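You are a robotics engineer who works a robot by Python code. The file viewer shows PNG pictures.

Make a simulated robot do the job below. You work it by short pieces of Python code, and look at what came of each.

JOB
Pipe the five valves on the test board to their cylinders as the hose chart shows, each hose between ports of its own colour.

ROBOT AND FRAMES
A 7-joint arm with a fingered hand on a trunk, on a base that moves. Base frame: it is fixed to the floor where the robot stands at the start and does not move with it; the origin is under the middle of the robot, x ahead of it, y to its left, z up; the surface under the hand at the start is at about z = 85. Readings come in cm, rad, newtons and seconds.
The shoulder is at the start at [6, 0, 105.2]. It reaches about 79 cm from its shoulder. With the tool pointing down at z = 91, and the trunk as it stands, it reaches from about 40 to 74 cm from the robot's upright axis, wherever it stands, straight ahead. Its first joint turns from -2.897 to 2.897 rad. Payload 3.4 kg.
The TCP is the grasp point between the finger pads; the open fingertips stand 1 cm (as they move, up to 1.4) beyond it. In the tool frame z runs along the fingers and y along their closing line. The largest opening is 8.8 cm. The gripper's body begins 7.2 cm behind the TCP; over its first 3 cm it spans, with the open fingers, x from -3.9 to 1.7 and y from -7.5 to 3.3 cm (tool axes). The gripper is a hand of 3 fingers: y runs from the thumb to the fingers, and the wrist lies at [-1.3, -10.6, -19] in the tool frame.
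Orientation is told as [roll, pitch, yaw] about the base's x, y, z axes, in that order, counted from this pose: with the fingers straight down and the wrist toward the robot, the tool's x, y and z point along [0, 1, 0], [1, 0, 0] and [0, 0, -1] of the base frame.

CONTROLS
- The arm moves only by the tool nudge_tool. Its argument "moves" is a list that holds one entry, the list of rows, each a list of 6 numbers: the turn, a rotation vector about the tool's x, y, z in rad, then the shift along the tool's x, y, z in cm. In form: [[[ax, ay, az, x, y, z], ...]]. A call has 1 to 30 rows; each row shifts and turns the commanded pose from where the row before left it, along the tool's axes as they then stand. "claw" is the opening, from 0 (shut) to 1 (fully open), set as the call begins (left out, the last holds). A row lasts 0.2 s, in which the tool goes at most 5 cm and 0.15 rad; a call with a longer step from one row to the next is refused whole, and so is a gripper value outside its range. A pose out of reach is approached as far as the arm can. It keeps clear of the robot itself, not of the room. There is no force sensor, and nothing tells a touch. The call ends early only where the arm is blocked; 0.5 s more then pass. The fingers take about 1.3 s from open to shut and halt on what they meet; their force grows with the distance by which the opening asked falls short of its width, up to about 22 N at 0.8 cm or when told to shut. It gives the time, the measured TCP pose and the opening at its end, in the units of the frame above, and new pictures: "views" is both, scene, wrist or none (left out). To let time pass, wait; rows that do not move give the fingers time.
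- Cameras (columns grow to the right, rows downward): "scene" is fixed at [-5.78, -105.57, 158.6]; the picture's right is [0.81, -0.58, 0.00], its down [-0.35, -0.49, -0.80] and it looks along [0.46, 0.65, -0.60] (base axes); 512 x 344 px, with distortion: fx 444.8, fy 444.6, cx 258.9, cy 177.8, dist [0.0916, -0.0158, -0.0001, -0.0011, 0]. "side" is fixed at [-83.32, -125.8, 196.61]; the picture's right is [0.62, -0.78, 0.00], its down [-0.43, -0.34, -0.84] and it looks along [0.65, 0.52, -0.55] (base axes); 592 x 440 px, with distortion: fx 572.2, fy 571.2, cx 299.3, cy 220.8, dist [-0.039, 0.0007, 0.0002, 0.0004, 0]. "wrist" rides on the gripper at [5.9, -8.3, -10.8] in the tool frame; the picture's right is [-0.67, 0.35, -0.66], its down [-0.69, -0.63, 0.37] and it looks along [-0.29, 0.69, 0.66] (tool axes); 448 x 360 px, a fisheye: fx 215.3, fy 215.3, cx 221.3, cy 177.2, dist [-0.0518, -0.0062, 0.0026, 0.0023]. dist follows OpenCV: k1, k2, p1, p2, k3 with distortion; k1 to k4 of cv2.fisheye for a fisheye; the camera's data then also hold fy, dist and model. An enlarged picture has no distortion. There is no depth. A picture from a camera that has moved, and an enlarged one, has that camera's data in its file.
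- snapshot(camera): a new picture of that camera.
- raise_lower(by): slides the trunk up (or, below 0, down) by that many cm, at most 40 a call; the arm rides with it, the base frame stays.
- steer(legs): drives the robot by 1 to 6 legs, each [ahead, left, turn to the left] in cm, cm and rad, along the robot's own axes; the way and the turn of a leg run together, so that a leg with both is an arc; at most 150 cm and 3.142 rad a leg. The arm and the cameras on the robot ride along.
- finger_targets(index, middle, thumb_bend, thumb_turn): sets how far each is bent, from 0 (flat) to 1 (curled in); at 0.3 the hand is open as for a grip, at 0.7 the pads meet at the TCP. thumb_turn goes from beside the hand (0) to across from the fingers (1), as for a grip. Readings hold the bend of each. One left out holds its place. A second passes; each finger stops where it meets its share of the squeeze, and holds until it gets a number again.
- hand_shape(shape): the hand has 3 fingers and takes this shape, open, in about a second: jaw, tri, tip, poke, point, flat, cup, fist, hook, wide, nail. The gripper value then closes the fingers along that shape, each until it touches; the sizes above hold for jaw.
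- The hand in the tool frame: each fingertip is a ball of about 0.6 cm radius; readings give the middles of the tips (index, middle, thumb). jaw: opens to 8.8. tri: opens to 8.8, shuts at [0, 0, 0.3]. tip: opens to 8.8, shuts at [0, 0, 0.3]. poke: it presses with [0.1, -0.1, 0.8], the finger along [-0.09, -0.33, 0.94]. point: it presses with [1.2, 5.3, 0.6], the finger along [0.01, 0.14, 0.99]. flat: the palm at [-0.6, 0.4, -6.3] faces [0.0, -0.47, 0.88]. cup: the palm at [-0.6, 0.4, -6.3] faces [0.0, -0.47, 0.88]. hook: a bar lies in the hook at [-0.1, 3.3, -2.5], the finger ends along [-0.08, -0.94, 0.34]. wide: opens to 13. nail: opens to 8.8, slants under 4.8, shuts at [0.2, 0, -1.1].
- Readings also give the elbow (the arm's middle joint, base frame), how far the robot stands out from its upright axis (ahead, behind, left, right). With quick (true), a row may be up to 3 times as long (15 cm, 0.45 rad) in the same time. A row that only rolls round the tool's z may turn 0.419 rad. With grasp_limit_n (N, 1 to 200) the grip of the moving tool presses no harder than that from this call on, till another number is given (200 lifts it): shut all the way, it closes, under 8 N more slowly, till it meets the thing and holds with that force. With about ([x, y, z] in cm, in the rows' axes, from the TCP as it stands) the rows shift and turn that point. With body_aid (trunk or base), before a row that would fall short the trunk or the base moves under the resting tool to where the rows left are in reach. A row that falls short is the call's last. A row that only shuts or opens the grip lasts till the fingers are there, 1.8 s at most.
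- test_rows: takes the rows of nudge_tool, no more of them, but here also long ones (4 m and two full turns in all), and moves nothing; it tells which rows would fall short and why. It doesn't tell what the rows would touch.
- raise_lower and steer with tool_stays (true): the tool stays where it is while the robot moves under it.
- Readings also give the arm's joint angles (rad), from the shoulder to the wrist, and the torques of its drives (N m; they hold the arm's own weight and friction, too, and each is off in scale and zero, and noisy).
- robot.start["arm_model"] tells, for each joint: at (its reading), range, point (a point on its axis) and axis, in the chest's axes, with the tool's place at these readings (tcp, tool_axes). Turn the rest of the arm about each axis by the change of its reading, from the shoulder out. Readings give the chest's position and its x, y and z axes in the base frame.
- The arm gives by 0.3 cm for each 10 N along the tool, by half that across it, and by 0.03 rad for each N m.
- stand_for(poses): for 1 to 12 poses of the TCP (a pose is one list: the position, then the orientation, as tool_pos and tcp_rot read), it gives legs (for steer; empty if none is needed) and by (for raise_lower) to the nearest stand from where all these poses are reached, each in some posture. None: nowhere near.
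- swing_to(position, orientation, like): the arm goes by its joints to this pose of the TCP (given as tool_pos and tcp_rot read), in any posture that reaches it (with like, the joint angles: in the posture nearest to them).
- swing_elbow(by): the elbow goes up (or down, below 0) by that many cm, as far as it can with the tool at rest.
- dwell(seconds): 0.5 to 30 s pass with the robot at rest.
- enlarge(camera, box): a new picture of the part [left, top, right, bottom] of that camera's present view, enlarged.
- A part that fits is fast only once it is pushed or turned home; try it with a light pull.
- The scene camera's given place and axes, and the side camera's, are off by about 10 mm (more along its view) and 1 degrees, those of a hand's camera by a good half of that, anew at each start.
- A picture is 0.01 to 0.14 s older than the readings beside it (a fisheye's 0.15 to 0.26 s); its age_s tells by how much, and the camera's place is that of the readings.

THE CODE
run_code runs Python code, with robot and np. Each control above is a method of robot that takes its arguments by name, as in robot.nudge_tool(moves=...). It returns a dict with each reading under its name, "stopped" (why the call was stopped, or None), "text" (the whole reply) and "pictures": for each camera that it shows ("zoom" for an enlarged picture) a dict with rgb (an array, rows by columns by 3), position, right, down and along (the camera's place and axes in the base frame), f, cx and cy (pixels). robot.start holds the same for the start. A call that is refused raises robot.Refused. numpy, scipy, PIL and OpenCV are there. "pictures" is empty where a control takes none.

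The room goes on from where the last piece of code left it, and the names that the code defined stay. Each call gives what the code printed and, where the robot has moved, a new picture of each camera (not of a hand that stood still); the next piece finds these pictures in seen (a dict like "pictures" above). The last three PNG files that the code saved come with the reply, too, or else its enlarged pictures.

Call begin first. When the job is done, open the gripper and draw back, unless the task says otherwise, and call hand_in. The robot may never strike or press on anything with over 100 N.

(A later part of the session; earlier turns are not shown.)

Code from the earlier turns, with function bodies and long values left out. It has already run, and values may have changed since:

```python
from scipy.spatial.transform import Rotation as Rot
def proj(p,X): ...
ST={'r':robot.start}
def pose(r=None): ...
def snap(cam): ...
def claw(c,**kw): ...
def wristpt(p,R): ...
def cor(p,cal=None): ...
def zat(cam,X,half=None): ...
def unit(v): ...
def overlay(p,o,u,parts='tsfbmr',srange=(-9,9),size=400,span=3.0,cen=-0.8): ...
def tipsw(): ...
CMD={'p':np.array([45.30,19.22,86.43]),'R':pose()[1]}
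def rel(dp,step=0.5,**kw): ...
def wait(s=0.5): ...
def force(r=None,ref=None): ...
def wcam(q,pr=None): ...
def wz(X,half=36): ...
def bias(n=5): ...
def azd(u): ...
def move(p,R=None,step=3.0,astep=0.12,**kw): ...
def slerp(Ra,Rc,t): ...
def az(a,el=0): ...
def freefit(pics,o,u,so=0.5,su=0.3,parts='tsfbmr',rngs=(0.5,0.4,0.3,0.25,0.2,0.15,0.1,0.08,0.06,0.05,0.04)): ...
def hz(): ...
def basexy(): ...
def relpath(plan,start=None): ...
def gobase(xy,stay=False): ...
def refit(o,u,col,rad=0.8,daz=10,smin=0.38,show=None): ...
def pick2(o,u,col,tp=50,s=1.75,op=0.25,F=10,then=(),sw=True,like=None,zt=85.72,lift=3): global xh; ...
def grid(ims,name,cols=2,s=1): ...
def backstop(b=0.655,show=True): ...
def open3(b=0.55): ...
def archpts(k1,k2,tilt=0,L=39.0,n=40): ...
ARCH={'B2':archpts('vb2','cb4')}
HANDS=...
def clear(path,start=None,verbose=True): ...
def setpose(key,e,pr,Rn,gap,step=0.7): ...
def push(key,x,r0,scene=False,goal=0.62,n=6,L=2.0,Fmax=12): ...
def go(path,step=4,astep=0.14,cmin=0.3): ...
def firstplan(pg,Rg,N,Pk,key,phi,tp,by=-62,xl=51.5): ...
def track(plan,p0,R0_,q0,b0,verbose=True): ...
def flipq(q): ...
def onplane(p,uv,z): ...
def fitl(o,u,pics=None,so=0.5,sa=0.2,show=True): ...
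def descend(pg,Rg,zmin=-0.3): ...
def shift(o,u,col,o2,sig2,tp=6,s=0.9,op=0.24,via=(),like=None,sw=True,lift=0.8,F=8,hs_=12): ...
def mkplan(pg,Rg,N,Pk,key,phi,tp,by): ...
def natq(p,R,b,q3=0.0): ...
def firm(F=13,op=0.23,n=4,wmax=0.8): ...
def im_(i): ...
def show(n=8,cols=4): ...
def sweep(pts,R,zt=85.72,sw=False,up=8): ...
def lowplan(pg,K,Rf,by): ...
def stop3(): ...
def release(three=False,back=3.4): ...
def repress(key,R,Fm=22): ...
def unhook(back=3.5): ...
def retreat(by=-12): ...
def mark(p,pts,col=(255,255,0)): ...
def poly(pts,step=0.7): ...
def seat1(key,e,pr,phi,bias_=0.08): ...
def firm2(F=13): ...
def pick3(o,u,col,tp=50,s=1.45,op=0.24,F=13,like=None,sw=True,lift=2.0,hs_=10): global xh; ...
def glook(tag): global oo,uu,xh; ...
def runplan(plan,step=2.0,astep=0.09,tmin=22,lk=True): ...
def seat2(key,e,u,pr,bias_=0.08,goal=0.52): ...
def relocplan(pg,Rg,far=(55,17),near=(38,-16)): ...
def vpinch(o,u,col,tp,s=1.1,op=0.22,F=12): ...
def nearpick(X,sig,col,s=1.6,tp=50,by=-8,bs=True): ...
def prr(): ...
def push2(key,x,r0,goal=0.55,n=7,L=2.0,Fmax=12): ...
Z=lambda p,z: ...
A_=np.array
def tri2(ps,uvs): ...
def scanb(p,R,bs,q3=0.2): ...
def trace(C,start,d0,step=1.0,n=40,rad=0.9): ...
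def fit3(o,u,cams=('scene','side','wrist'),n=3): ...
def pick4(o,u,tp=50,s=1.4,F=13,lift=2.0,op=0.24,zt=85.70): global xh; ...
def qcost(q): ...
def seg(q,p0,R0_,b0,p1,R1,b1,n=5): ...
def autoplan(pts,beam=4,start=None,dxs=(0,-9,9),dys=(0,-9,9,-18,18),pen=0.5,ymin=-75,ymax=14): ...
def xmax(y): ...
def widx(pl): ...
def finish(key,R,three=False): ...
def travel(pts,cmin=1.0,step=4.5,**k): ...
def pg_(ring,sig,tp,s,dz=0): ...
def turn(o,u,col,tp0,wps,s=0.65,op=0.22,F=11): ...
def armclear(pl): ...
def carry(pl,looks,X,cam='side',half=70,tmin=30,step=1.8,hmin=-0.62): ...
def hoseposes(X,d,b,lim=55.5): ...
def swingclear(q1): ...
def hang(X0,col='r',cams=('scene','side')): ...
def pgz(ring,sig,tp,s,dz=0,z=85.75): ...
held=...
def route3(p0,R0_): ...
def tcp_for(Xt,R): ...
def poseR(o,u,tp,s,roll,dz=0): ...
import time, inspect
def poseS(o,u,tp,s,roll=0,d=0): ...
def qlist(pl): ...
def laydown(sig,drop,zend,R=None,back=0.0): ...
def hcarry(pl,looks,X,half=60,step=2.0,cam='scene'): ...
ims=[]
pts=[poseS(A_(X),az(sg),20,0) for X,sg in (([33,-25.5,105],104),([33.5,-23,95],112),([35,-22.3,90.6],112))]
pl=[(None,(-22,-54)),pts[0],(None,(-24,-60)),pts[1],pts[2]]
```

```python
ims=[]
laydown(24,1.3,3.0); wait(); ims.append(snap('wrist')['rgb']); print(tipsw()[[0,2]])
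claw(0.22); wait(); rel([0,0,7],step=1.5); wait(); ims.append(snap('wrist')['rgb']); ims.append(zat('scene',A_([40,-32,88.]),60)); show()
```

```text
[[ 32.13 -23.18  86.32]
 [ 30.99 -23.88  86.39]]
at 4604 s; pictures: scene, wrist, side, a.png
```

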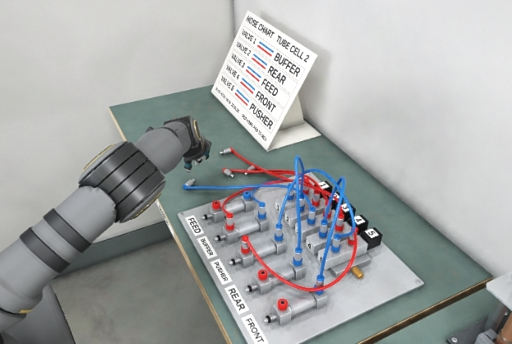

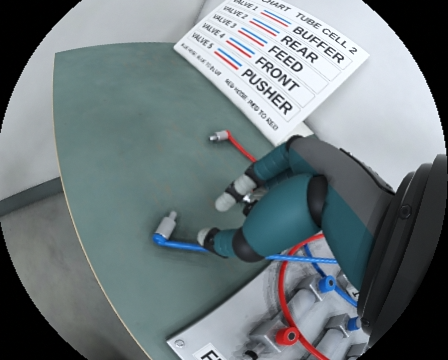

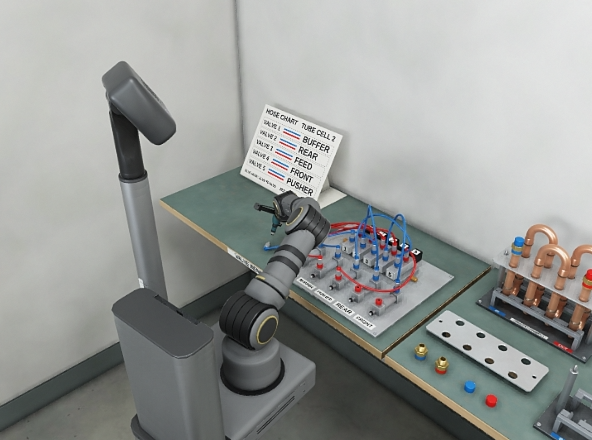

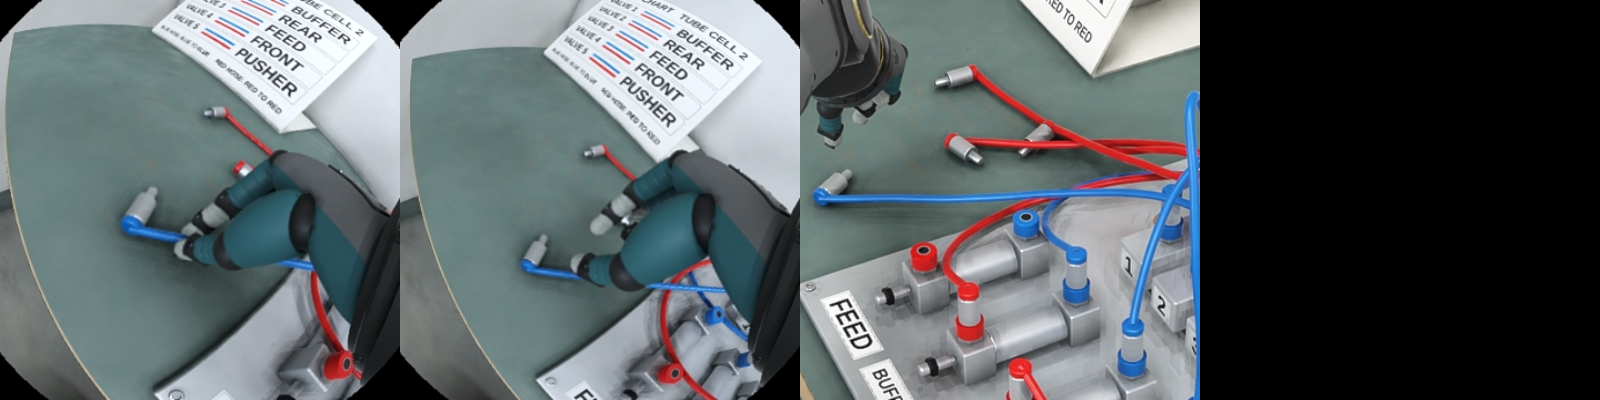

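```python
ims=[]
o,u,sc=refit(A_([32.5,-19.3,85.75]),az(30),'blue',rad=1.5,daz=30,show=ims); B3o,B3u=o,u
ARCH['B3']=poly([[44.8,-53.7,94.5],[46.3,-49,95.3],[45.8,-44.5,95],[42,-35,91],[36,-26,87],np.r_[(o-2.6*u)[:2],85.8]])
pg,Rg=poseS(A_([50,-27,87.5]),az(98),20,0)
pl=[(CMD['p']+[0,0,5],CMD['R']),(None,(-10,-48)),(pg+[0,0,8],Rg)]; qlist(pl); clear(pl)
if armclear(pl)>3:
    runplan(pl,step=4,astep=0.14,lk=False); wait()
    vB=wz(A_([49,-26,87.]),60); a_=zat('scene',A_([50,-27,87.]),24); ims+=[snap('wrist')['rgb'],vB,a_]
show()
```

```text
refit [ 32.32 -20.15] az 24.5 sc 0.69
[-24. -60.] [ 32. -24.  99.] [ 0.03  1.02  0.98  1.28  2.13 -0.55 -2.34] 0.0 0.4
[-10. -48.] [ 32. -24.  99.] [ 0.7   0.45  1.23  2.21  2.18 -0.14 -2.16] 0.0 3.9
[-10. -48.] [ 50. -27.  96.] [ 0.35  0.91  0.89  1.52  2.11 -0.38 -2.25] 0.0 3.2
clear [(0, 5.6, 'tips', 'B3'), (2, 7.2, 'tips', 'V1')]
forearm clear (10.8, 2)
base [-9.95, -48.14, -0.012] None
at 4612 s; pictures: scene, wrist, side, a.png
```

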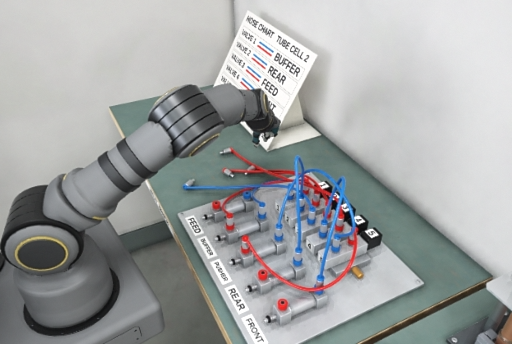

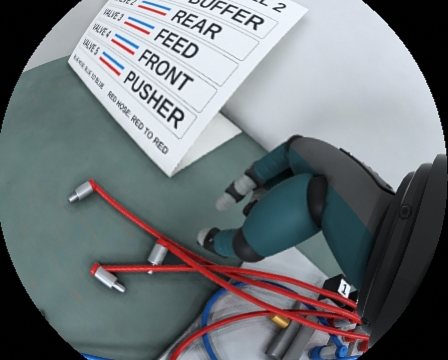

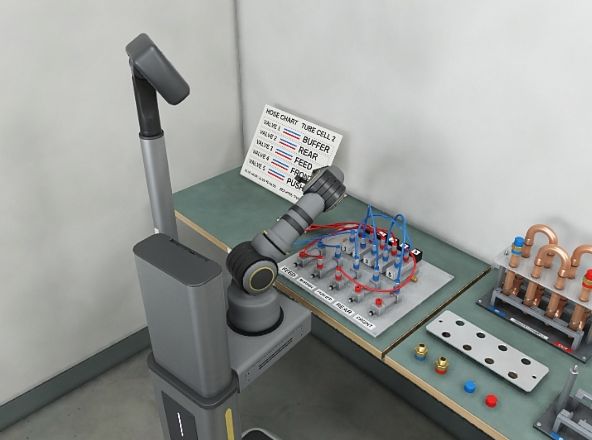

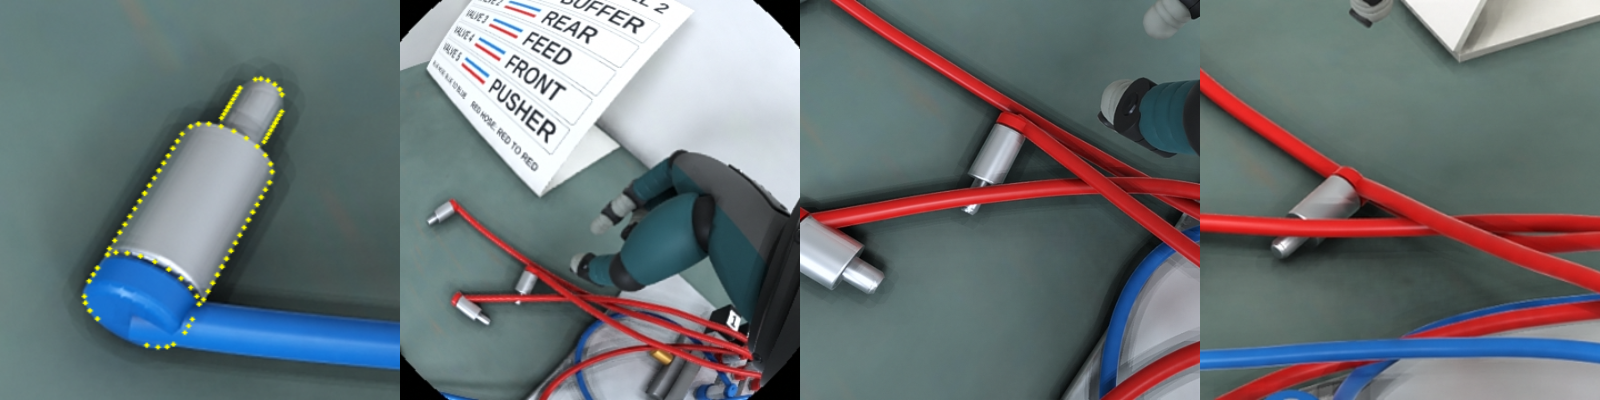

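```python
ims=[]
def px(p,uv):
    H,W=p['rgb'].shape[:2]; c=min(H,W); return A_([uv[0]*c/400+(W-c)/2,uv[1]*c/400+(H-c)/2])
def curve3(p1,c1,p2,c2,n=12,zr=(85.2,96)):
    "points of polyline c1 (display px) in view 1, matched along their rays to polyline c2 in view 2"
    d1=poly([np.r_[px(p1,c),0] for c in c1],1.0)[:,:2]; d2=poly([np.r_[px(p2,c),0] for c in c2],0.5)[:,:2]; out=[]
    for uv in d1[np.linspace(0,len(d1)-1,n).astype(int)]:
        Xs=np.array([onplane(p1,uv,z) for z in np.arange(*zr,0.04)]); U=proj(p2,Xs); D=np.linalg.norm(U[:,None]-d2[None],axis=2).min(1); k=D.argmin(); out.append(np.r_[Xs[k],D[k]])
    return np.array(out)
print('R1'); cR1=curve3(vB,[(222,122),(260,152),(300,185),(350,220),(398,254)],a_,[(150,178),(200,203),(243,222),(320,252),(398,280)]); print(cR1.round(2))
print('R5'); cR5=curve3(vB,[(30,215),(150,198),(250,187),(300,184),(398,190)],a_,[(0,222),(100,225),(200,225),(300,221),(398,221)],n=8); print(cR5.round(2))
print('R2'); cR2=curve3(vB,[(35,0),(120,58),(200,107),(260,138),(330,172),(398,208)],a_,[(0,80),(70,130),(135,170),(200,205),(280,234),(398,243)],n=8); print(cR2.round(2))
o,u,s=fit3(A_([48,-24.6,86.2]),A_([-0.8,-0.35,-0.5]),cams=('scene','wrist')); print('ring',o-2.6*u); show()
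```

```text
R1
[[ 49.78 -24.7   86.56   0.29]
 [ 49.66 -25.55  86.88   0.23]
 [ 49.55 -26.38  87.16   0.14]
 [ 49.42 -27.17  87.48   0.08]
 [ 49.28 -27.97  87.8    0.15]
 [ 49.13 -28.7   88.16   0.31]
 [ 49.08 -29.42  88.4    0.12]
 [ 49.03 -30.13  88.64   0.11]
 [ 48.98 -30.85  88.88   0.24]
 [ 48.91 -31.51  89.16   0.11]
 [ 48.86 -32.15  89.4    0.33]
 [ 48.79 -32.8   89.68   0.21]]
R5
[[ 43.44 -21.53  85.68  49.97]
 [ 44.52 -22.72  85.88   9.37]
 [ 45.66 -24.02  86.16   0.14]
 [ 46.86 -25.43  86.44   0.14]
 [ 48.09 -26.93  86.8    0.26]
 [ 49.26 -28.55  87.32   0.4 ]
 [ 50.22 -30.31  88.04   0.37]
 [ 51.13 -32.09  88.8    0.09]]
R2
[[ 49.41 -14.52  85.2   18.11]
 [ 49.31 -17.53  86.     0.13]
 [ 49.51 -20.15  86.04   0.24]
 [ 49.75 -22.75  86.2    0.17]
 [ 50.13 -25.32  86.32   0.27]
 [ 50.49 -27.86  86.72   0.16]
 [ 50.74 -30.31  87.36   0.27]
 [ 50.62 -32.45  88.6    0.37]]
  fit3 [ 47.7  -24.89  86.37] [-0.93 -0.2  -0.3 ] az -168 sc 0.22
ring [ 50.12 -24.36  87.15]
at 4612 s; pictures: a.png
```

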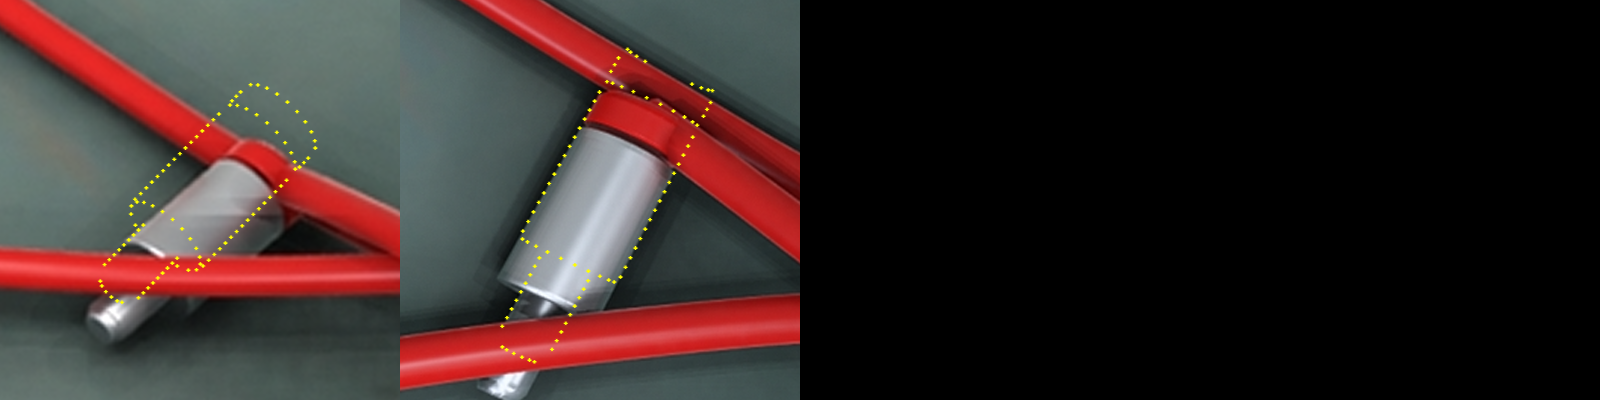

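```python
print(ARCH['B5'][::5].round(1).tolist()); print(ARCH['cu'].min(0),ARCH['cu'].max(0))
def ue(a,e): return A_([np.cos(np.radians(e))*np.cos(np.radians(a)),np.cos(np.radians(e))*np.sin(np.radians(a)),np.sin(np.radians(e))])
OB=lambda skip=():np.vstack([v for k,v in ARCH.items() if k not in skip])
HC=np.array([h[1] for h in HANDS],float); HR=np.array([h[2] for h in HANDS])
def hclear(p,R,Ob): 
    return (np.linalg.norm(Ob[None]-(p+HC@R.T)[:,None],axis=2).min(1)-HR-0.3).min()
def rollplan(W,start,tp,rolls,skip=(),beam=6,pen=0.8,dxs=(0,-8,8),dys=(0,-10,10)):
    "W: (pinch point, hose direction, rolls or None); searches roll about the hose and base stops"
    Ob=OB(skip); p0,Ra,q0,b0=start; B=[(0.0,q0,np.array(b0,float),p0,Ra,[],[])]
    for X,u,rl in W:
        N=[]
        for c,q,b,p0,Ra,pl,lg in B:
            bs=[(b,q,0)]
            for dx in dxs:
                for dy in dys:
                    b1=b+[dx,dy]; b1[1]=np.clip(b1[1],-75,14); b1[0]=max(-36,min(b1[0],xmax(b1[1])-0.3))
                    if any(np.linalg.norm(b1-t_[0])<3 for t_ in bs): continue
                    q1,e,c1=seg(q,p0,Ra,b,p0,Ra,b1,2)
                    if e<0.01: bs.append((b1,q1,pen+0.3*c1))
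            for ro in (rl or rolls):
                p1,R1=poseS(A_(X,float),u,tp,0,ro); ang=np.linalg.norm(Rot.from_matrix(Ra.T@R1).as_rotvec())
                if ang>1.15: continue
                cl=min(hclear(p1,R1,Ob),hclear((p0+p1)/2,slerp(Ra,R1,0.5),Ob))
                if cl<1.0 and not rl: continue
                for b1,q1,cb in bs:
                    if np.linalg.norm(wristpt(p1,R1)-np.r_[b1[0]+6,b1[1],111])>55.5: continue
                    q2,e,c2=seg(q1,p0,Ra,b1,p1,R1,b1,4)
                    if e>0.01: continue
                    N.append((c+cb+0.5*c2+qcost(q2)+0.8*ang**2+0.1*max(0,4-cl)**2,q2,b1,p1,R1,pl+([(None,tuple(np.round(b1,1).tolist()))] if cb else [])+[(p1,R1)],lg+[(ro,round(float(cl),1))]))
        if not N: print('no plan at',X); return None
        N.sort(key=lambda a:a[0]); B=[]
        for n_ in N:
            if all(np.linalg.norm(n_[2]-m_[2])>5 or n_[6][-1][0]!=m_[6][-1][0] for m_ in B): B.append(n_)
            if len(B)>=beam: break
    print('cost %.1f'%B[0][0],B[0][6]); return B[0][5]
WR=[([49.55,-26.4,87],ue(84,-20),[0]),([52,-27,91],ue(80,-8),[0]),([54,-29,102],ue(76,8),None),([57,-36,114.5],ue(64,28),None),([62.5,-46,118.5],ue(36,42),None),([65,-58,119.5],ue(0,48),None),([61.5,-70,118.5],ue(-40,42),None),([52,-77.5,116.5],ue(-80,30),None),([41,-79,112.5],ue(-118,8),None),([32,-76,106],ue(-155,-25),None),([27.8,-69,100],ue(-190,-60),[-15,0,15]),([27.4,-67,96.5],ue(-190,-68),[0])]
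t0=time.time(); plR=rollplan(WR,(CMD['p'],CMD['R'],A_(ST['r']['joint angles']),basexy()),32,list(range(-90,91,15)),skip=('R1','R5')); print(time.time()-t0)
if plR: qlist(plR)
```

```text
[[36.7, -52.5, 93.2], [38.3, -50.7, 96.3], [40.7, -49.2, 98.6], [43.5, -47.8, 100.5], [46.8, -49.2, 101.8], [48.8, -52.2, 102.0], [50.1, -55.7, 101.7], [50.7, -59.0, 100.0], [50.3, -62.0, 98.0], [48.5, -64.5, 95.5], [44.9, -63.3, 94.8]]
[  48. -106.   86.] [ 66. -88. 110.]
cost 17.8 [(0, 3.8), (0, 4.2), (45, 7.7), (45, 10.0), (15, 9.1), (-15, 6.5), (-45, 7.1), (-75, 9.1), (-90, 4.7), (-75, 3.5), (-15, 4.3), (0, 5.9)]
25.320555448532104
[-10. -58.] [ 50. -27.  96.] [ 0.03  1.    0.81  1.29  2.03 -0.48 -2.06] 0.0 0.7
[-10. -58.] [ 50. -27.  87.] [-0.3   1.09  0.48  1.2   1.82 -0.56 -1.52] 0.0 0.3
[-10. -58.] [ 52. -27.  91.] [-0.2   1.01  0.5   1.25  1.83 -0.41 -1.41] 0.0 0.5
[-10. -58.] [ 54. -29. 102.] [-0.26  0.87  0.36  1.65  0.33 -1.02  0.05] 0.0 1.5
[-10. -58.] [ 57. -36. 115.] [-0.14  0.68  0.43  1.65  0.5  -1.07  0.2 ] 0.0 0.1
[-10. -58.] [ 62. -46. 119.] [ 0.04  0.65  0.49  1.43  0.91 -0.78  0.22] 0.0 0.1
[-10. -58.] [ 65. -58. 119.] [ 0.2   0.69  0.52  1.27  1.23 -0.72  0.26] 0.0 0.1
[-10. -58.] [ 61. -70. 118.] [ 0.39  0.63  0.56  1.33  1.51 -0.76  0.42] 0.0 0.1
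[-10. -58.] [ 52. -77. 116.] [ 0.55  0.4   0.53  1.7   1.54 -0.75  1.13] 0.0 0.1
[-10. -58.] [ 41. -79. 112.] [ 0.54  0.28  0.54  1.91  1.74 -0.98  1.79] 0.0 0.1
[-10. -58.] [ 32. -76. 106.] [ 0.68  0.15  0.58  1.98  2.42 -0.93  2.04] 0.0 0.1
[-18. -58.] [ 32. -76. 106.] [ 0.55  0.47  0.57  1.6   2.29 -1.09  2.07] 0.0 0.1
[-18. -58.] [ 28. -69. 100.] [ 1.72  0.7   1.47  2.13  2.84 -0.49  1.55] 0.006 4.0
[-18. -58.] [ 27. -67.  97.] [ 1.75  1.04  1.42  2.18  2.74 -0.48  1.24] 0.0 3.7
at 4612 s; pictures: none, as the robot has not moved
```

```python
ims=[]
gobase((-10,-57),True)
Xh=A_([49.55,-26.45,87.0]); pg,Rg=poseS(Xh,ue(83,-20),32,0); claw(0.15)
move(pg+[0,0,4],Rg,step=2); move(pg+[0,0,1.8],Rg,step=1); wait(); v1=hz(); ims.append(mark(wcam(v1),[Xh,[49.78,-24.7,86.4],[49.28,-27.97,87.6]])); print(ST['r']['fingertips'])
v2=zat('side',Xh,16); ims.append(v2); v3=zat('scene',Xh,14); ims.append(mark(v3,[Xh])); show()
```

```text
base [-10.79, -56.65, -0.009] None
[[0.0, 1.23, 0.31], [-0.77, -0.3, -3.92], [0.02, -1.33, 0.19]]
at 4618 s; pictures: scene, wrist, side, a.png
```

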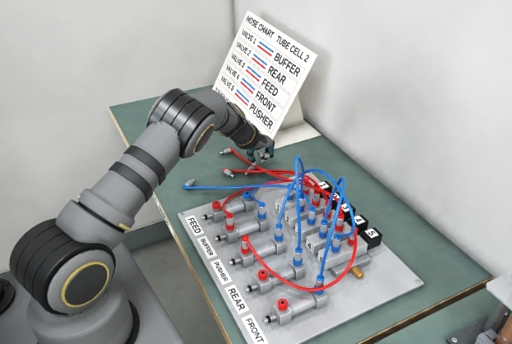

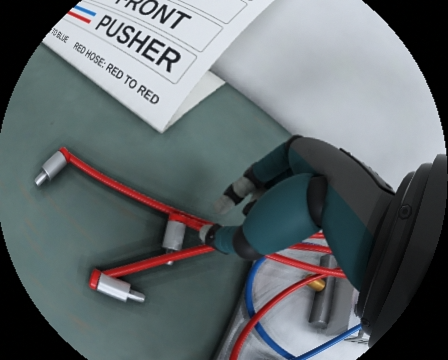

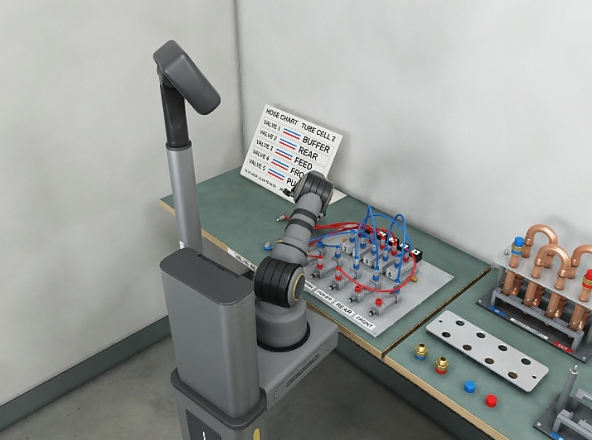

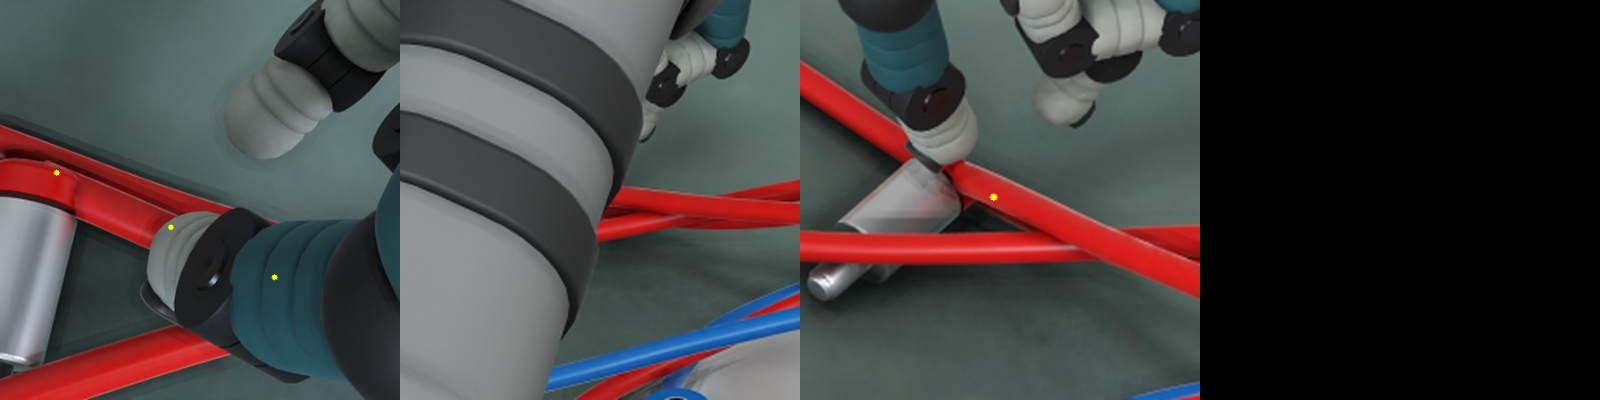

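```python
ims=[]
r0=ST['r']; move(pg+[-0.05,0,0.8],Rg,step=0.4); r=move(pg+[-0.05,0,-0.1]-bias(2),Rg,step=0.25); wait(); print(force(r,r0),tipsw()[[0,2]]); ims.append(hz()['rgb']); ims.append(zat('scene',Xh,14))
claw(0.0,grasp_limit_n=11); wait(); ims.append(hz()['rgb']); ims.append(zat('scene',Xh,14)); print(held(),ST['r']['fingertips']); show()
```

```text
[-1.76 -0.64  1.68] [[ 50.89 -26.63  86.93]
 [ 48.24 -26.34  87.04]]
1.3 [[0.21, 0.54, 0.33], [-0.69, -0.24, -4.38], [0.06, -0.76, 0.43]]
at 4622 s; pictures: scene, wrist, side, a.png
```

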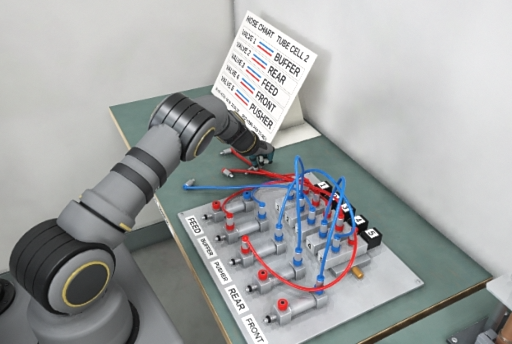

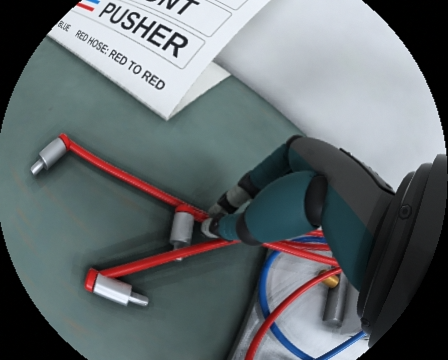

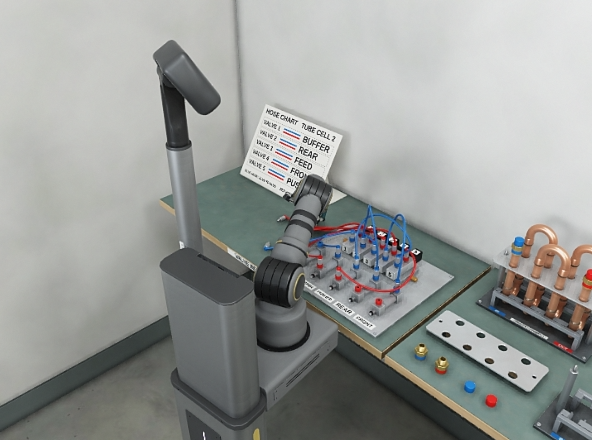

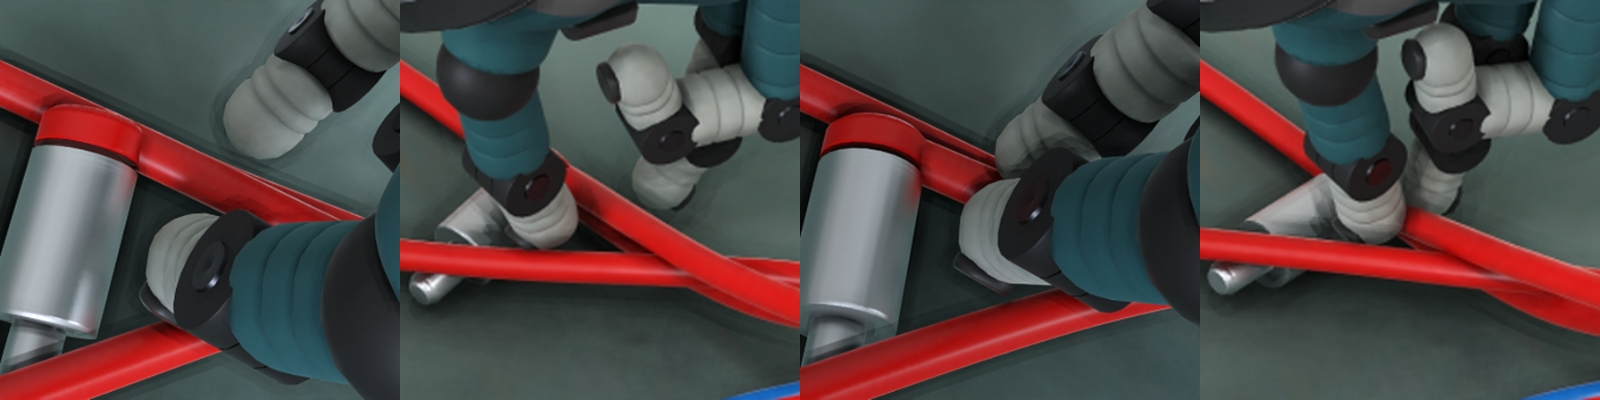

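```python
ims=[]
pts=[s_ for s_ in plR if s_[0] is not None]
move(CMD['p']+[1.2,0,1.5],step=0.5)
hcarry(pts[1:4],(0,1,2),[52,-42,98],half=60,step=1.8); show()
```

```text
0 held 1.08 [-0.168, 0.99, 0.496, 1.3, 1.815, -0.386, -1.4]
1 held 1.07 [-0.194, 0.857, 0.4, 1.688, 0.281, -1.033, 0.059]
2 held 0.93 [-0.077, 0.674, 0.466, 1.684, 0.457, -1.08, 0.223]
at 4632 s; pictures: scene, wrist, side, a.png
```

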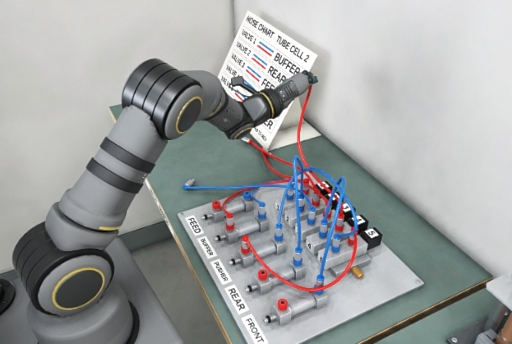

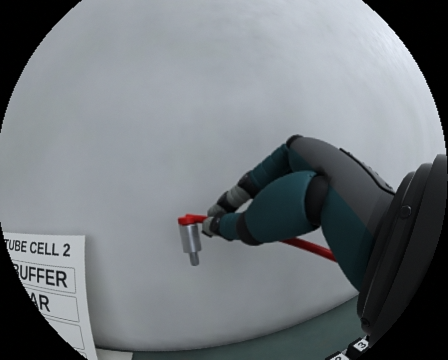

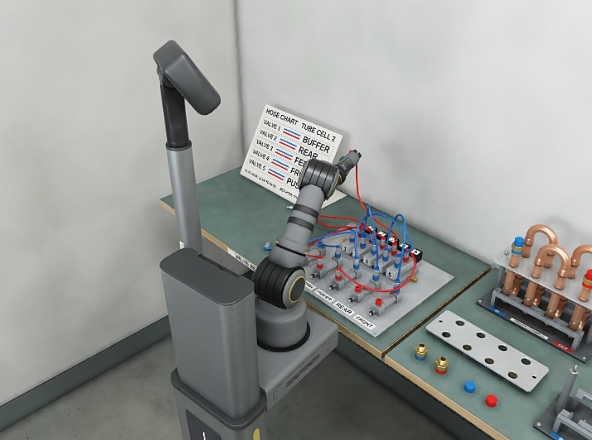

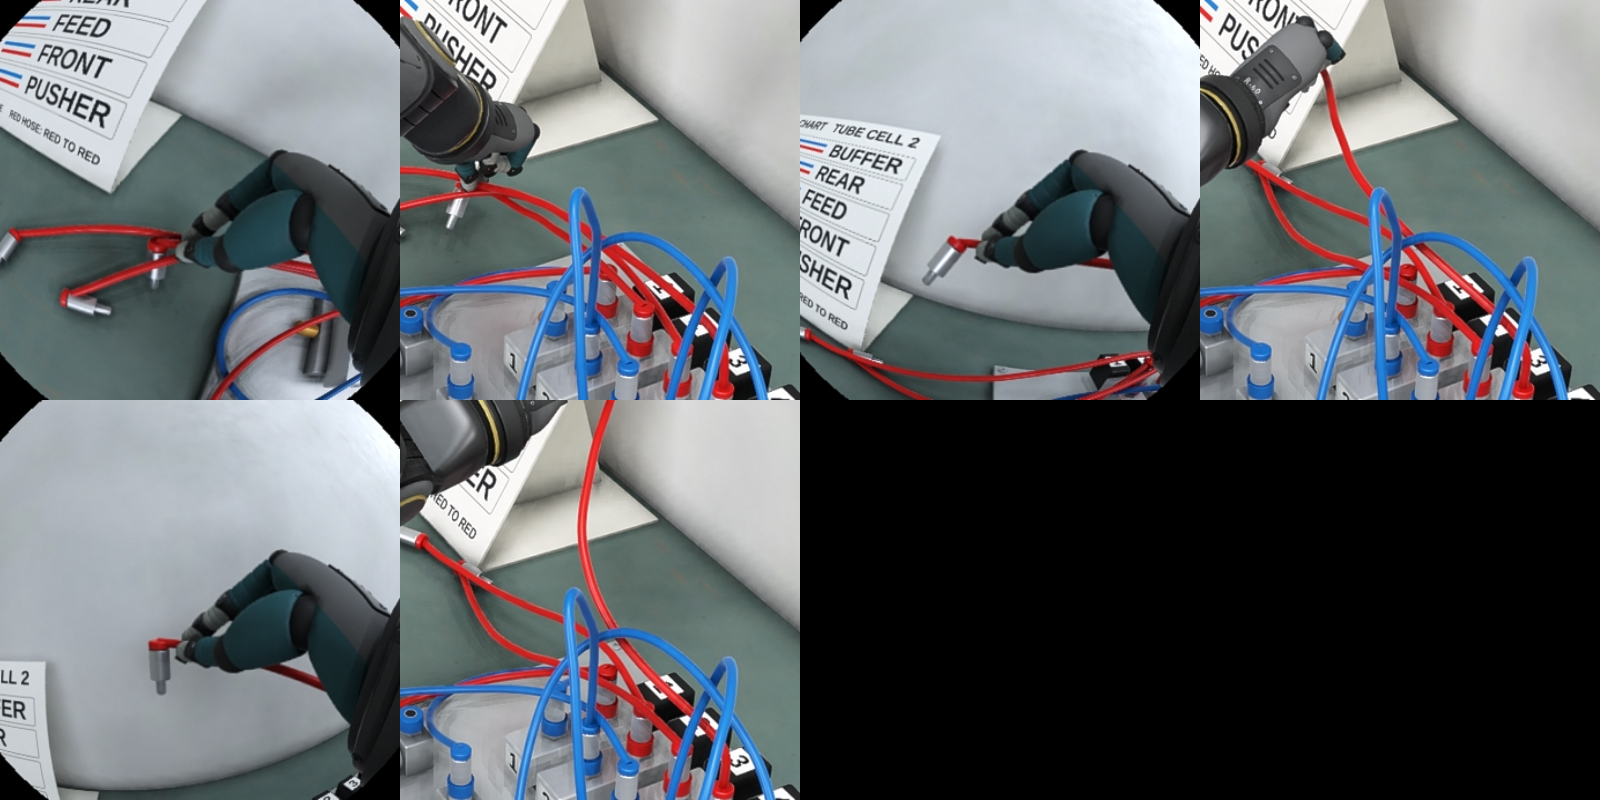

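```python
ims=[]; print(ST['r']['fingertips'],ST['r']['bend'])
ims.append(hz()['rgb']); p,R=pose(); ims.append(zat('scene',p,14)); ims.append(zat('side',p,14)); ims.append(zat('scene',A_([55,-20,86.]),40)); show()
```

```text
[[0.19, 0.39, 0.52], [-0.62, -0.19, -4.85], [0.0, -0.54, 0.33]] [0.68, 1.0, 0.7, 1.0]
at 4635 s; pictures: a.png
```

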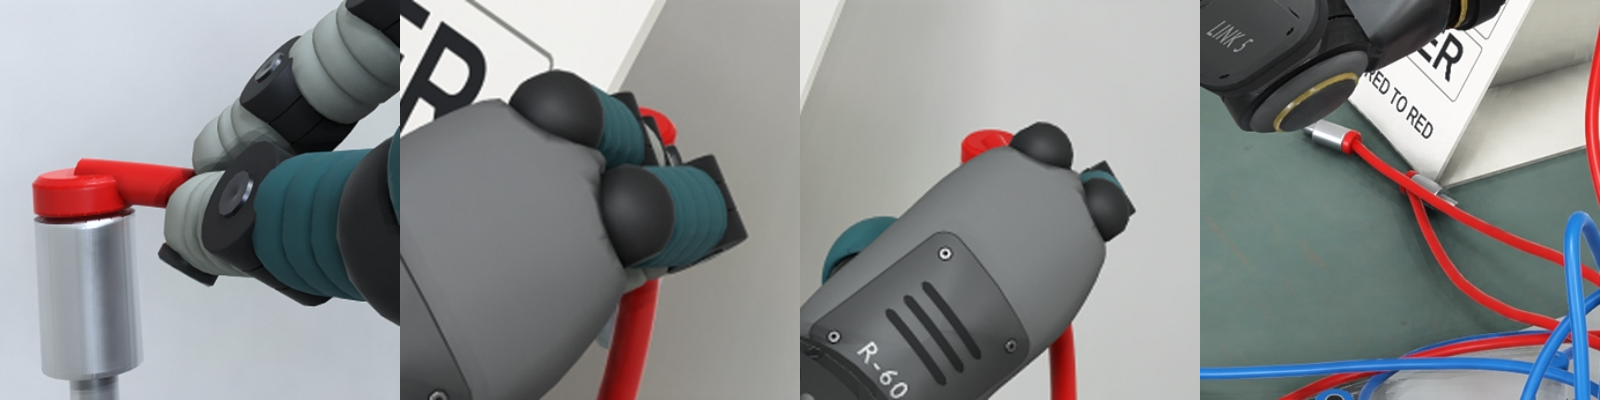

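```python
ims=[]
pts2=[poseS(A_([59,-32,104.]),ue(68,12),32,0,25),poseS(A_([61.5,-30.5,94.]),ue(66,-5),32,0,5),poseS(A_([62.5,-30,90.3]),ue(65,-14),32,0,0)]
pl=[(None,(-7.5,-42))]+pts2; clear(pl); qlist(pl); armclear(pl)
def hcarry(pl,looks,X,half=60,step=2.0,cam='scene',hmin=0.8):
    for k,s_ in enumerate(pl):
        if not runplan([s_],step=step,astep=0.1,lk=False): print('stop',k); return False
        if held()<hmin: print('pinch weak at',k,held()); wait(); ims.append(snap('wrist')['rgb']); ims.append(zat(cam,A_(X,float),half)); return False
        if k in looks: wait(); ims.append(snap('wrist')['rgb']); ims.append(zat(cam,A_(X,float),half)); print(k,'held %.2f'%held(),ST['r']['joint angles'])
    return True
hcarry(pl,(1,3),[56,-36,92],half=55,step=1.5,hmin=0.7); show()
```

```text
clear [(1, 9.5, 'wrist', 'B2'), (2, 8.3, 'body', 'V1'), (3, 7.9, 'body', 'V1')]
[ -8. -42.] [ 57. -36. 115.] [ 0.23  0.44  0.38  2.03  0.13 -1.05  0.59] 0.0 0.1
[ -8. -42.] [ 59. -32. 104.] [ 0.2   0.58  0.36  1.85  0.   -0.56  0.53] 0.0 0.0
[ -8. -42.] [ 61. -31.  94.] [-0.26  0.84 -0.14  1.42  0.47  0.05  0.3 ] 0.0 5.1
[ -8. -42.] [ 62. -30.  91.] [-0.48  1.06 -0.48  1.15  0.48  0.33  0.51] 0.0 4.1
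forearm clear (9.1, 1)
base [-6.93, -41.93, -0.004] None
1 held 0.93 [0.185, 0.583, 0.347, 1.845, 0.002, -0.553, 0.538]
3 held 1.07 [-0.469, 1.061, -0.461, 1.143, 0.428, 0.328, 0.546]
at 4645 s; pictures: scene, wrist, side, a.png
```

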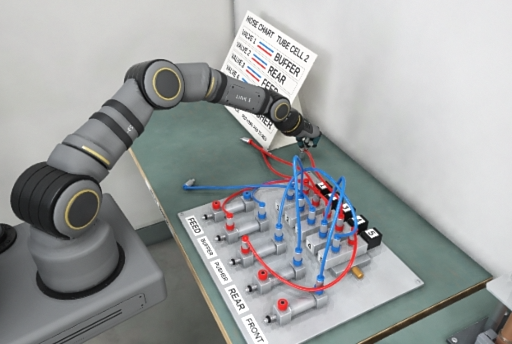

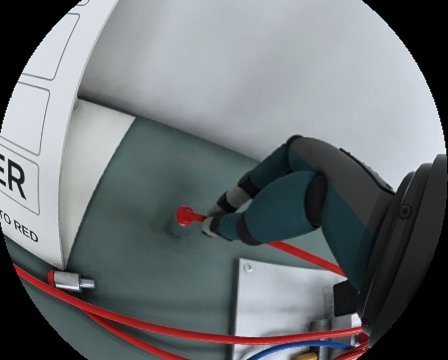

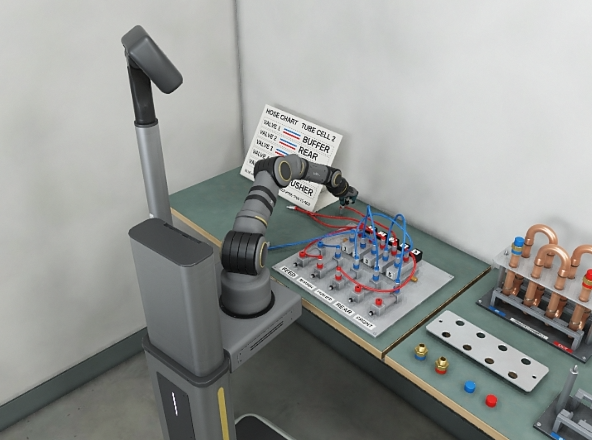

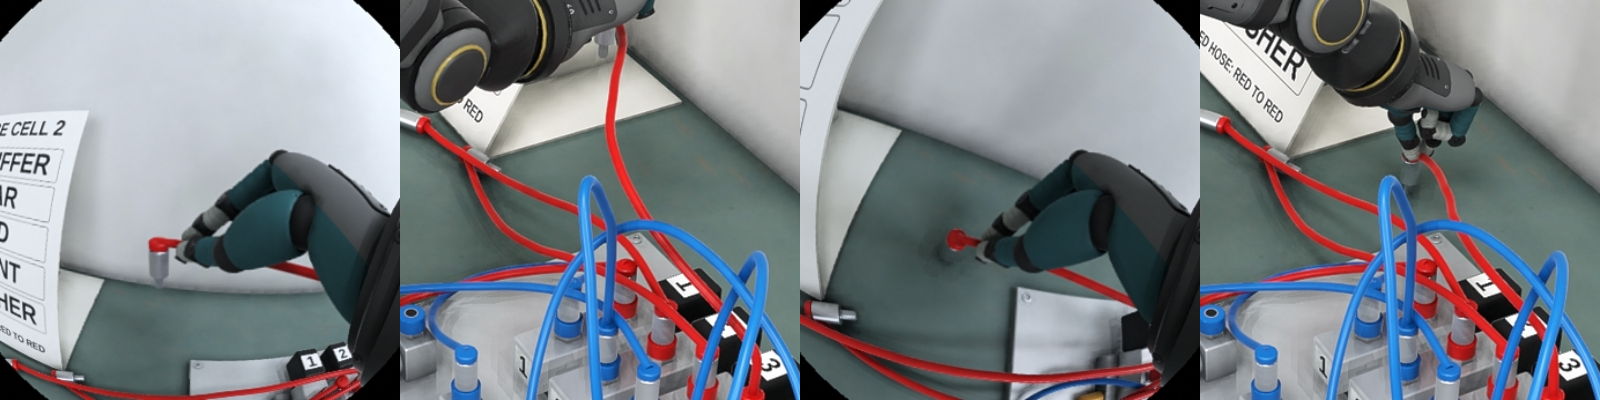

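```python
ims=[]
move(CMD['p']+1.5*az(64),step=0.5)
laydown(64,1.2,3.1); wait(); ims.append(hz()['rgb']); print(tipsw()[[0,2]],held())
claw(0.13); wait(); ims.append(hz()['rgb']); ims.append(snap('wrist')['rgb'])
c=tipsw()[[0,2]].mean(0); o,u,sc=refit(np.r_[c[:2],85.75]+4.5*az(64),az(64),'red',rad=1.0,daz=25,show=ims); print('ring',o-2.6*u,'tips',c); show()
```

```text
[[ 61.41 -31.65  86.07]
 [ 61.33 -32.34  85.89]] -0.22
  refit [ 61.96 -28.57] az 70.8 sc 0.07
ring [ 62.22 -30.13  85.75] tips [ 61.39 -31.83  85.84]
at 4656 s; pictures: scene, wrist, side, a.png
```

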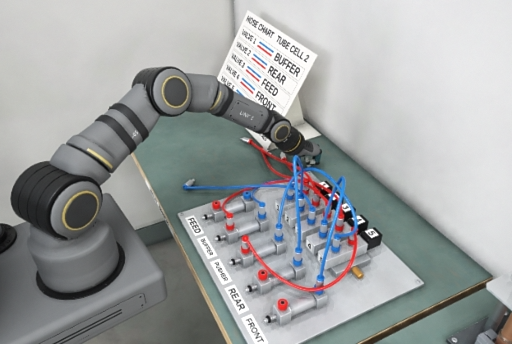

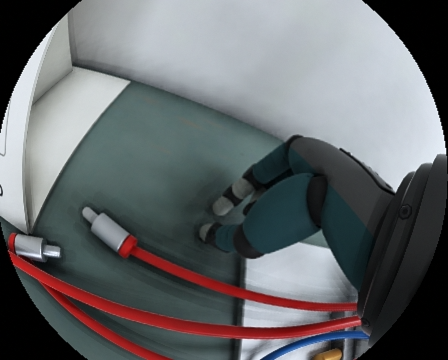

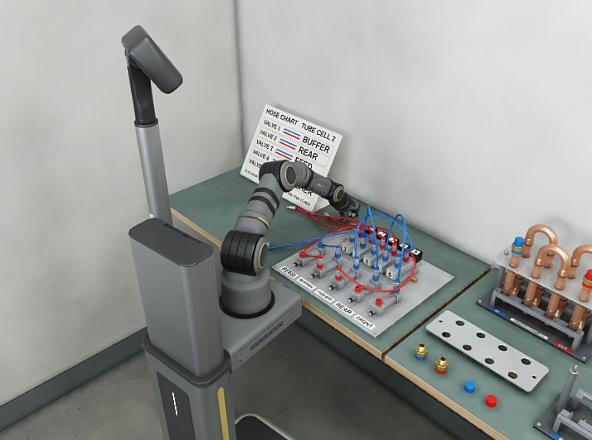

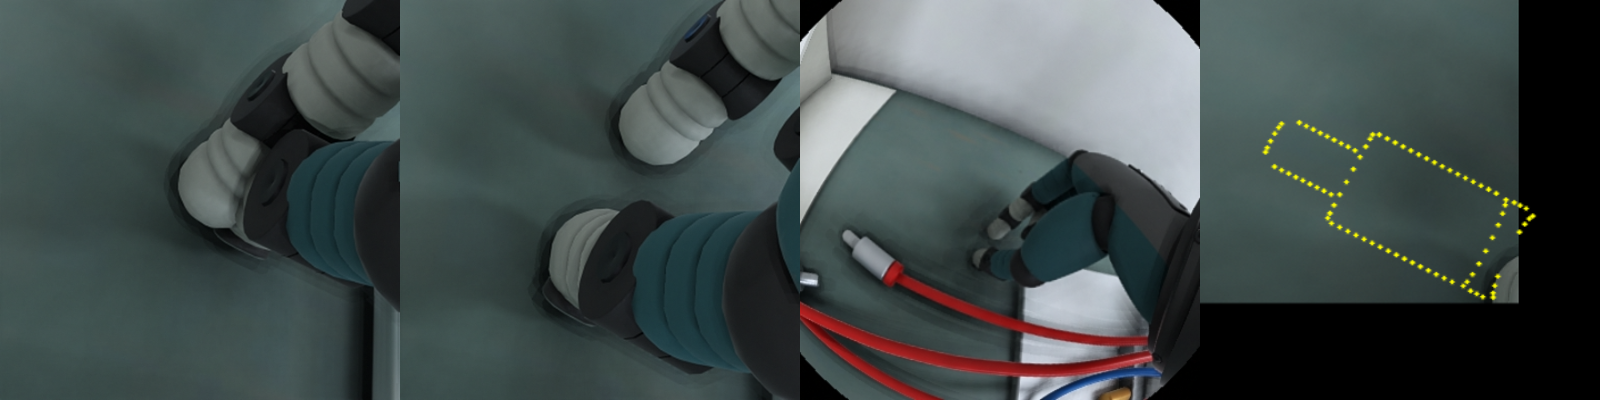

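```python
ims=[]
claw(0.17); rel([0,0,5],step=2); wait()
w=cor(snap('wrist')); ims.append(w['rgb'])
o,u,sc=refit(A_([60.3,-24.3,85.75]),az(50),'red',rad=2.5,daz=30,show=ims); print('ring',o-2.6*u)
vB=wz(o-4*u,55); a_=zat('scene',o-4*u,22); ims+=[vB,a_]; show()
```

```text
refit [ 58.25 -26.8 ] az 30.7 sc 0.05
ring [ 58.63 -26.29  85.75]
at 4658 s; pictures: scene, wrist, side, a.png
```

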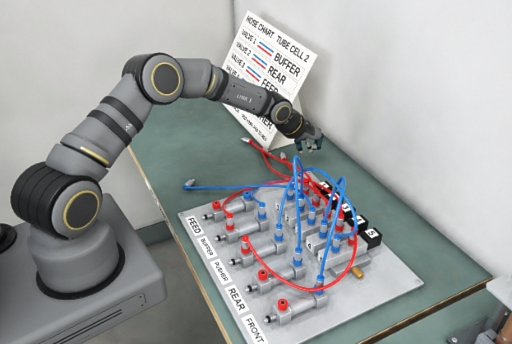

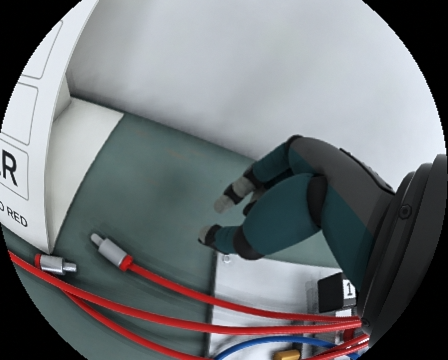

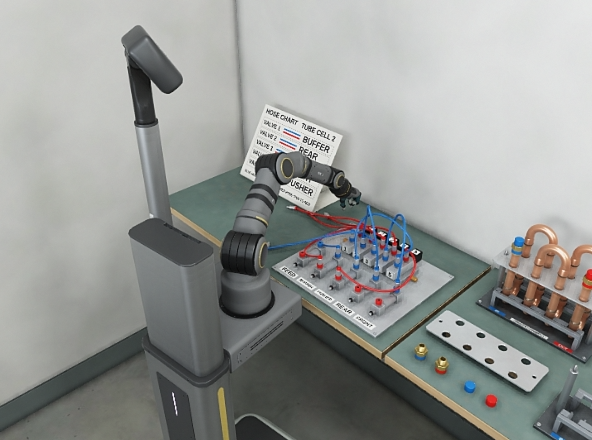

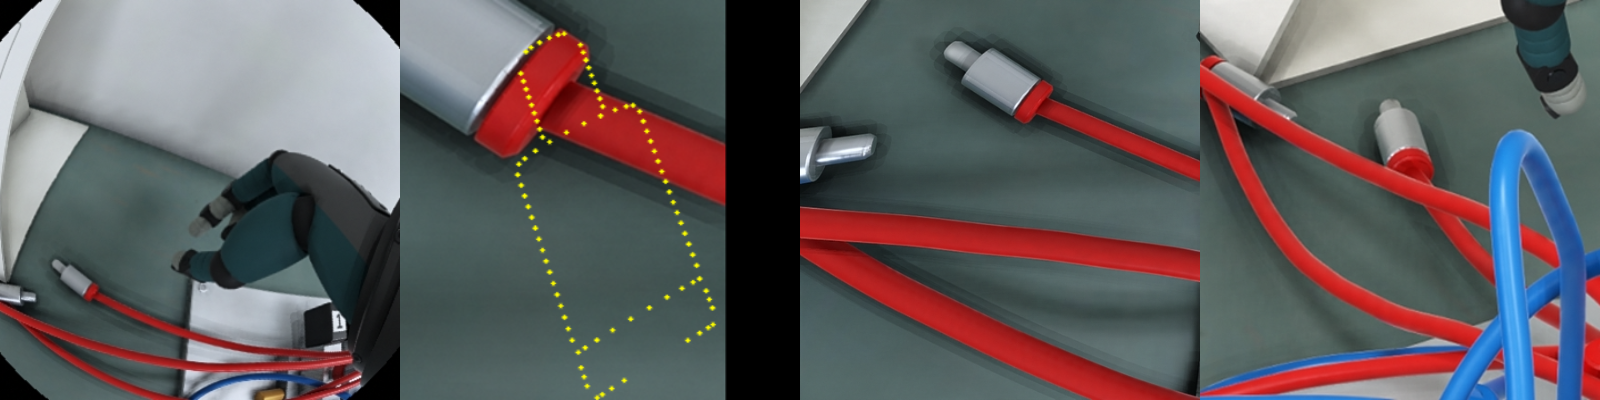

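```python
ims=[]
tip=onplane(vB,px(vB,(148,47)),85.75); rg=onplane(vB,px(vB,(238,105)),85.75); print(tip,rg,np.linalg.norm(tip-rg))
u=unit(tip-rg); o,u,s=freefit([vB,a_],rg+2.6*u,u,so=0.3,su=0.15); print(o,u,azd(u),s); ims+=[overlay(vB,o,u),overlay(a_,o,u)]
print('R1'); print(curve3(vB,[(245,108),(320,140),(398,170)],a_,[(212,178),(235,215),(265,252),(295,283)],n=6).round(2))
print('A (upper)'); print(curve3(vB,[(20,222),(150,235),(280,252),(398,267)],a_,[(10,85),(100,135),(200,183),(290,218),(398,262)],n=6).round(2))
print('B (lower)'); print(curve3(vB,[(40,268),(150,322),(250,368),(330,395)],a_,[(15,100),(45,175),(100,255),(180,310),(270,345)],n=6).round(2))
show()
```

```text
[ 60.38 -22.94  85.75] [ 58.6  -26.36  85.75] 3.848263941388114
[ 59.81 -24.06  85.81] [ 0.47  0.88 -0.05] 62.05338085911067 0.36960168322934656
R1
[[ 58.51 -26.62  85.76   3.77]
 [ 58.04 -27.68  86.28   0.14]
 [ 57.64 -28.79  86.36   0.24]
 [ 57.24 -29.9   86.52   0.18]
 [ 56.84 -31.01  86.76   0.29]
 [ 56.45 -32.12  87.     0.13]]
A (upper)
[[ 55.37 -22.07  87.36   0.25]
 [ 55.14 -23.79  87.84   0.16]
 [ 54.89 -25.57  88.36   0.15]
 [ 54.6  -27.38  89.     0.25]
 [ 54.32 -29.2   89.64   0.25]
 [ 54.04 -31.01  90.28   0.35]]
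B (lower)
[[ 54.43 -22.76  86.88   0.05]
 [ 53.81 -24.17  86.92   0.21]
 [ 53.19 -25.64  87.16   0.17]
 [ 52.62 -27.1   87.52   0.27]
 [ 52.08 -28.56  87.84   0.16]
 [ 51.58 -30.07  88.04   0.24]]
at 4658 s; pictures: a.png
```

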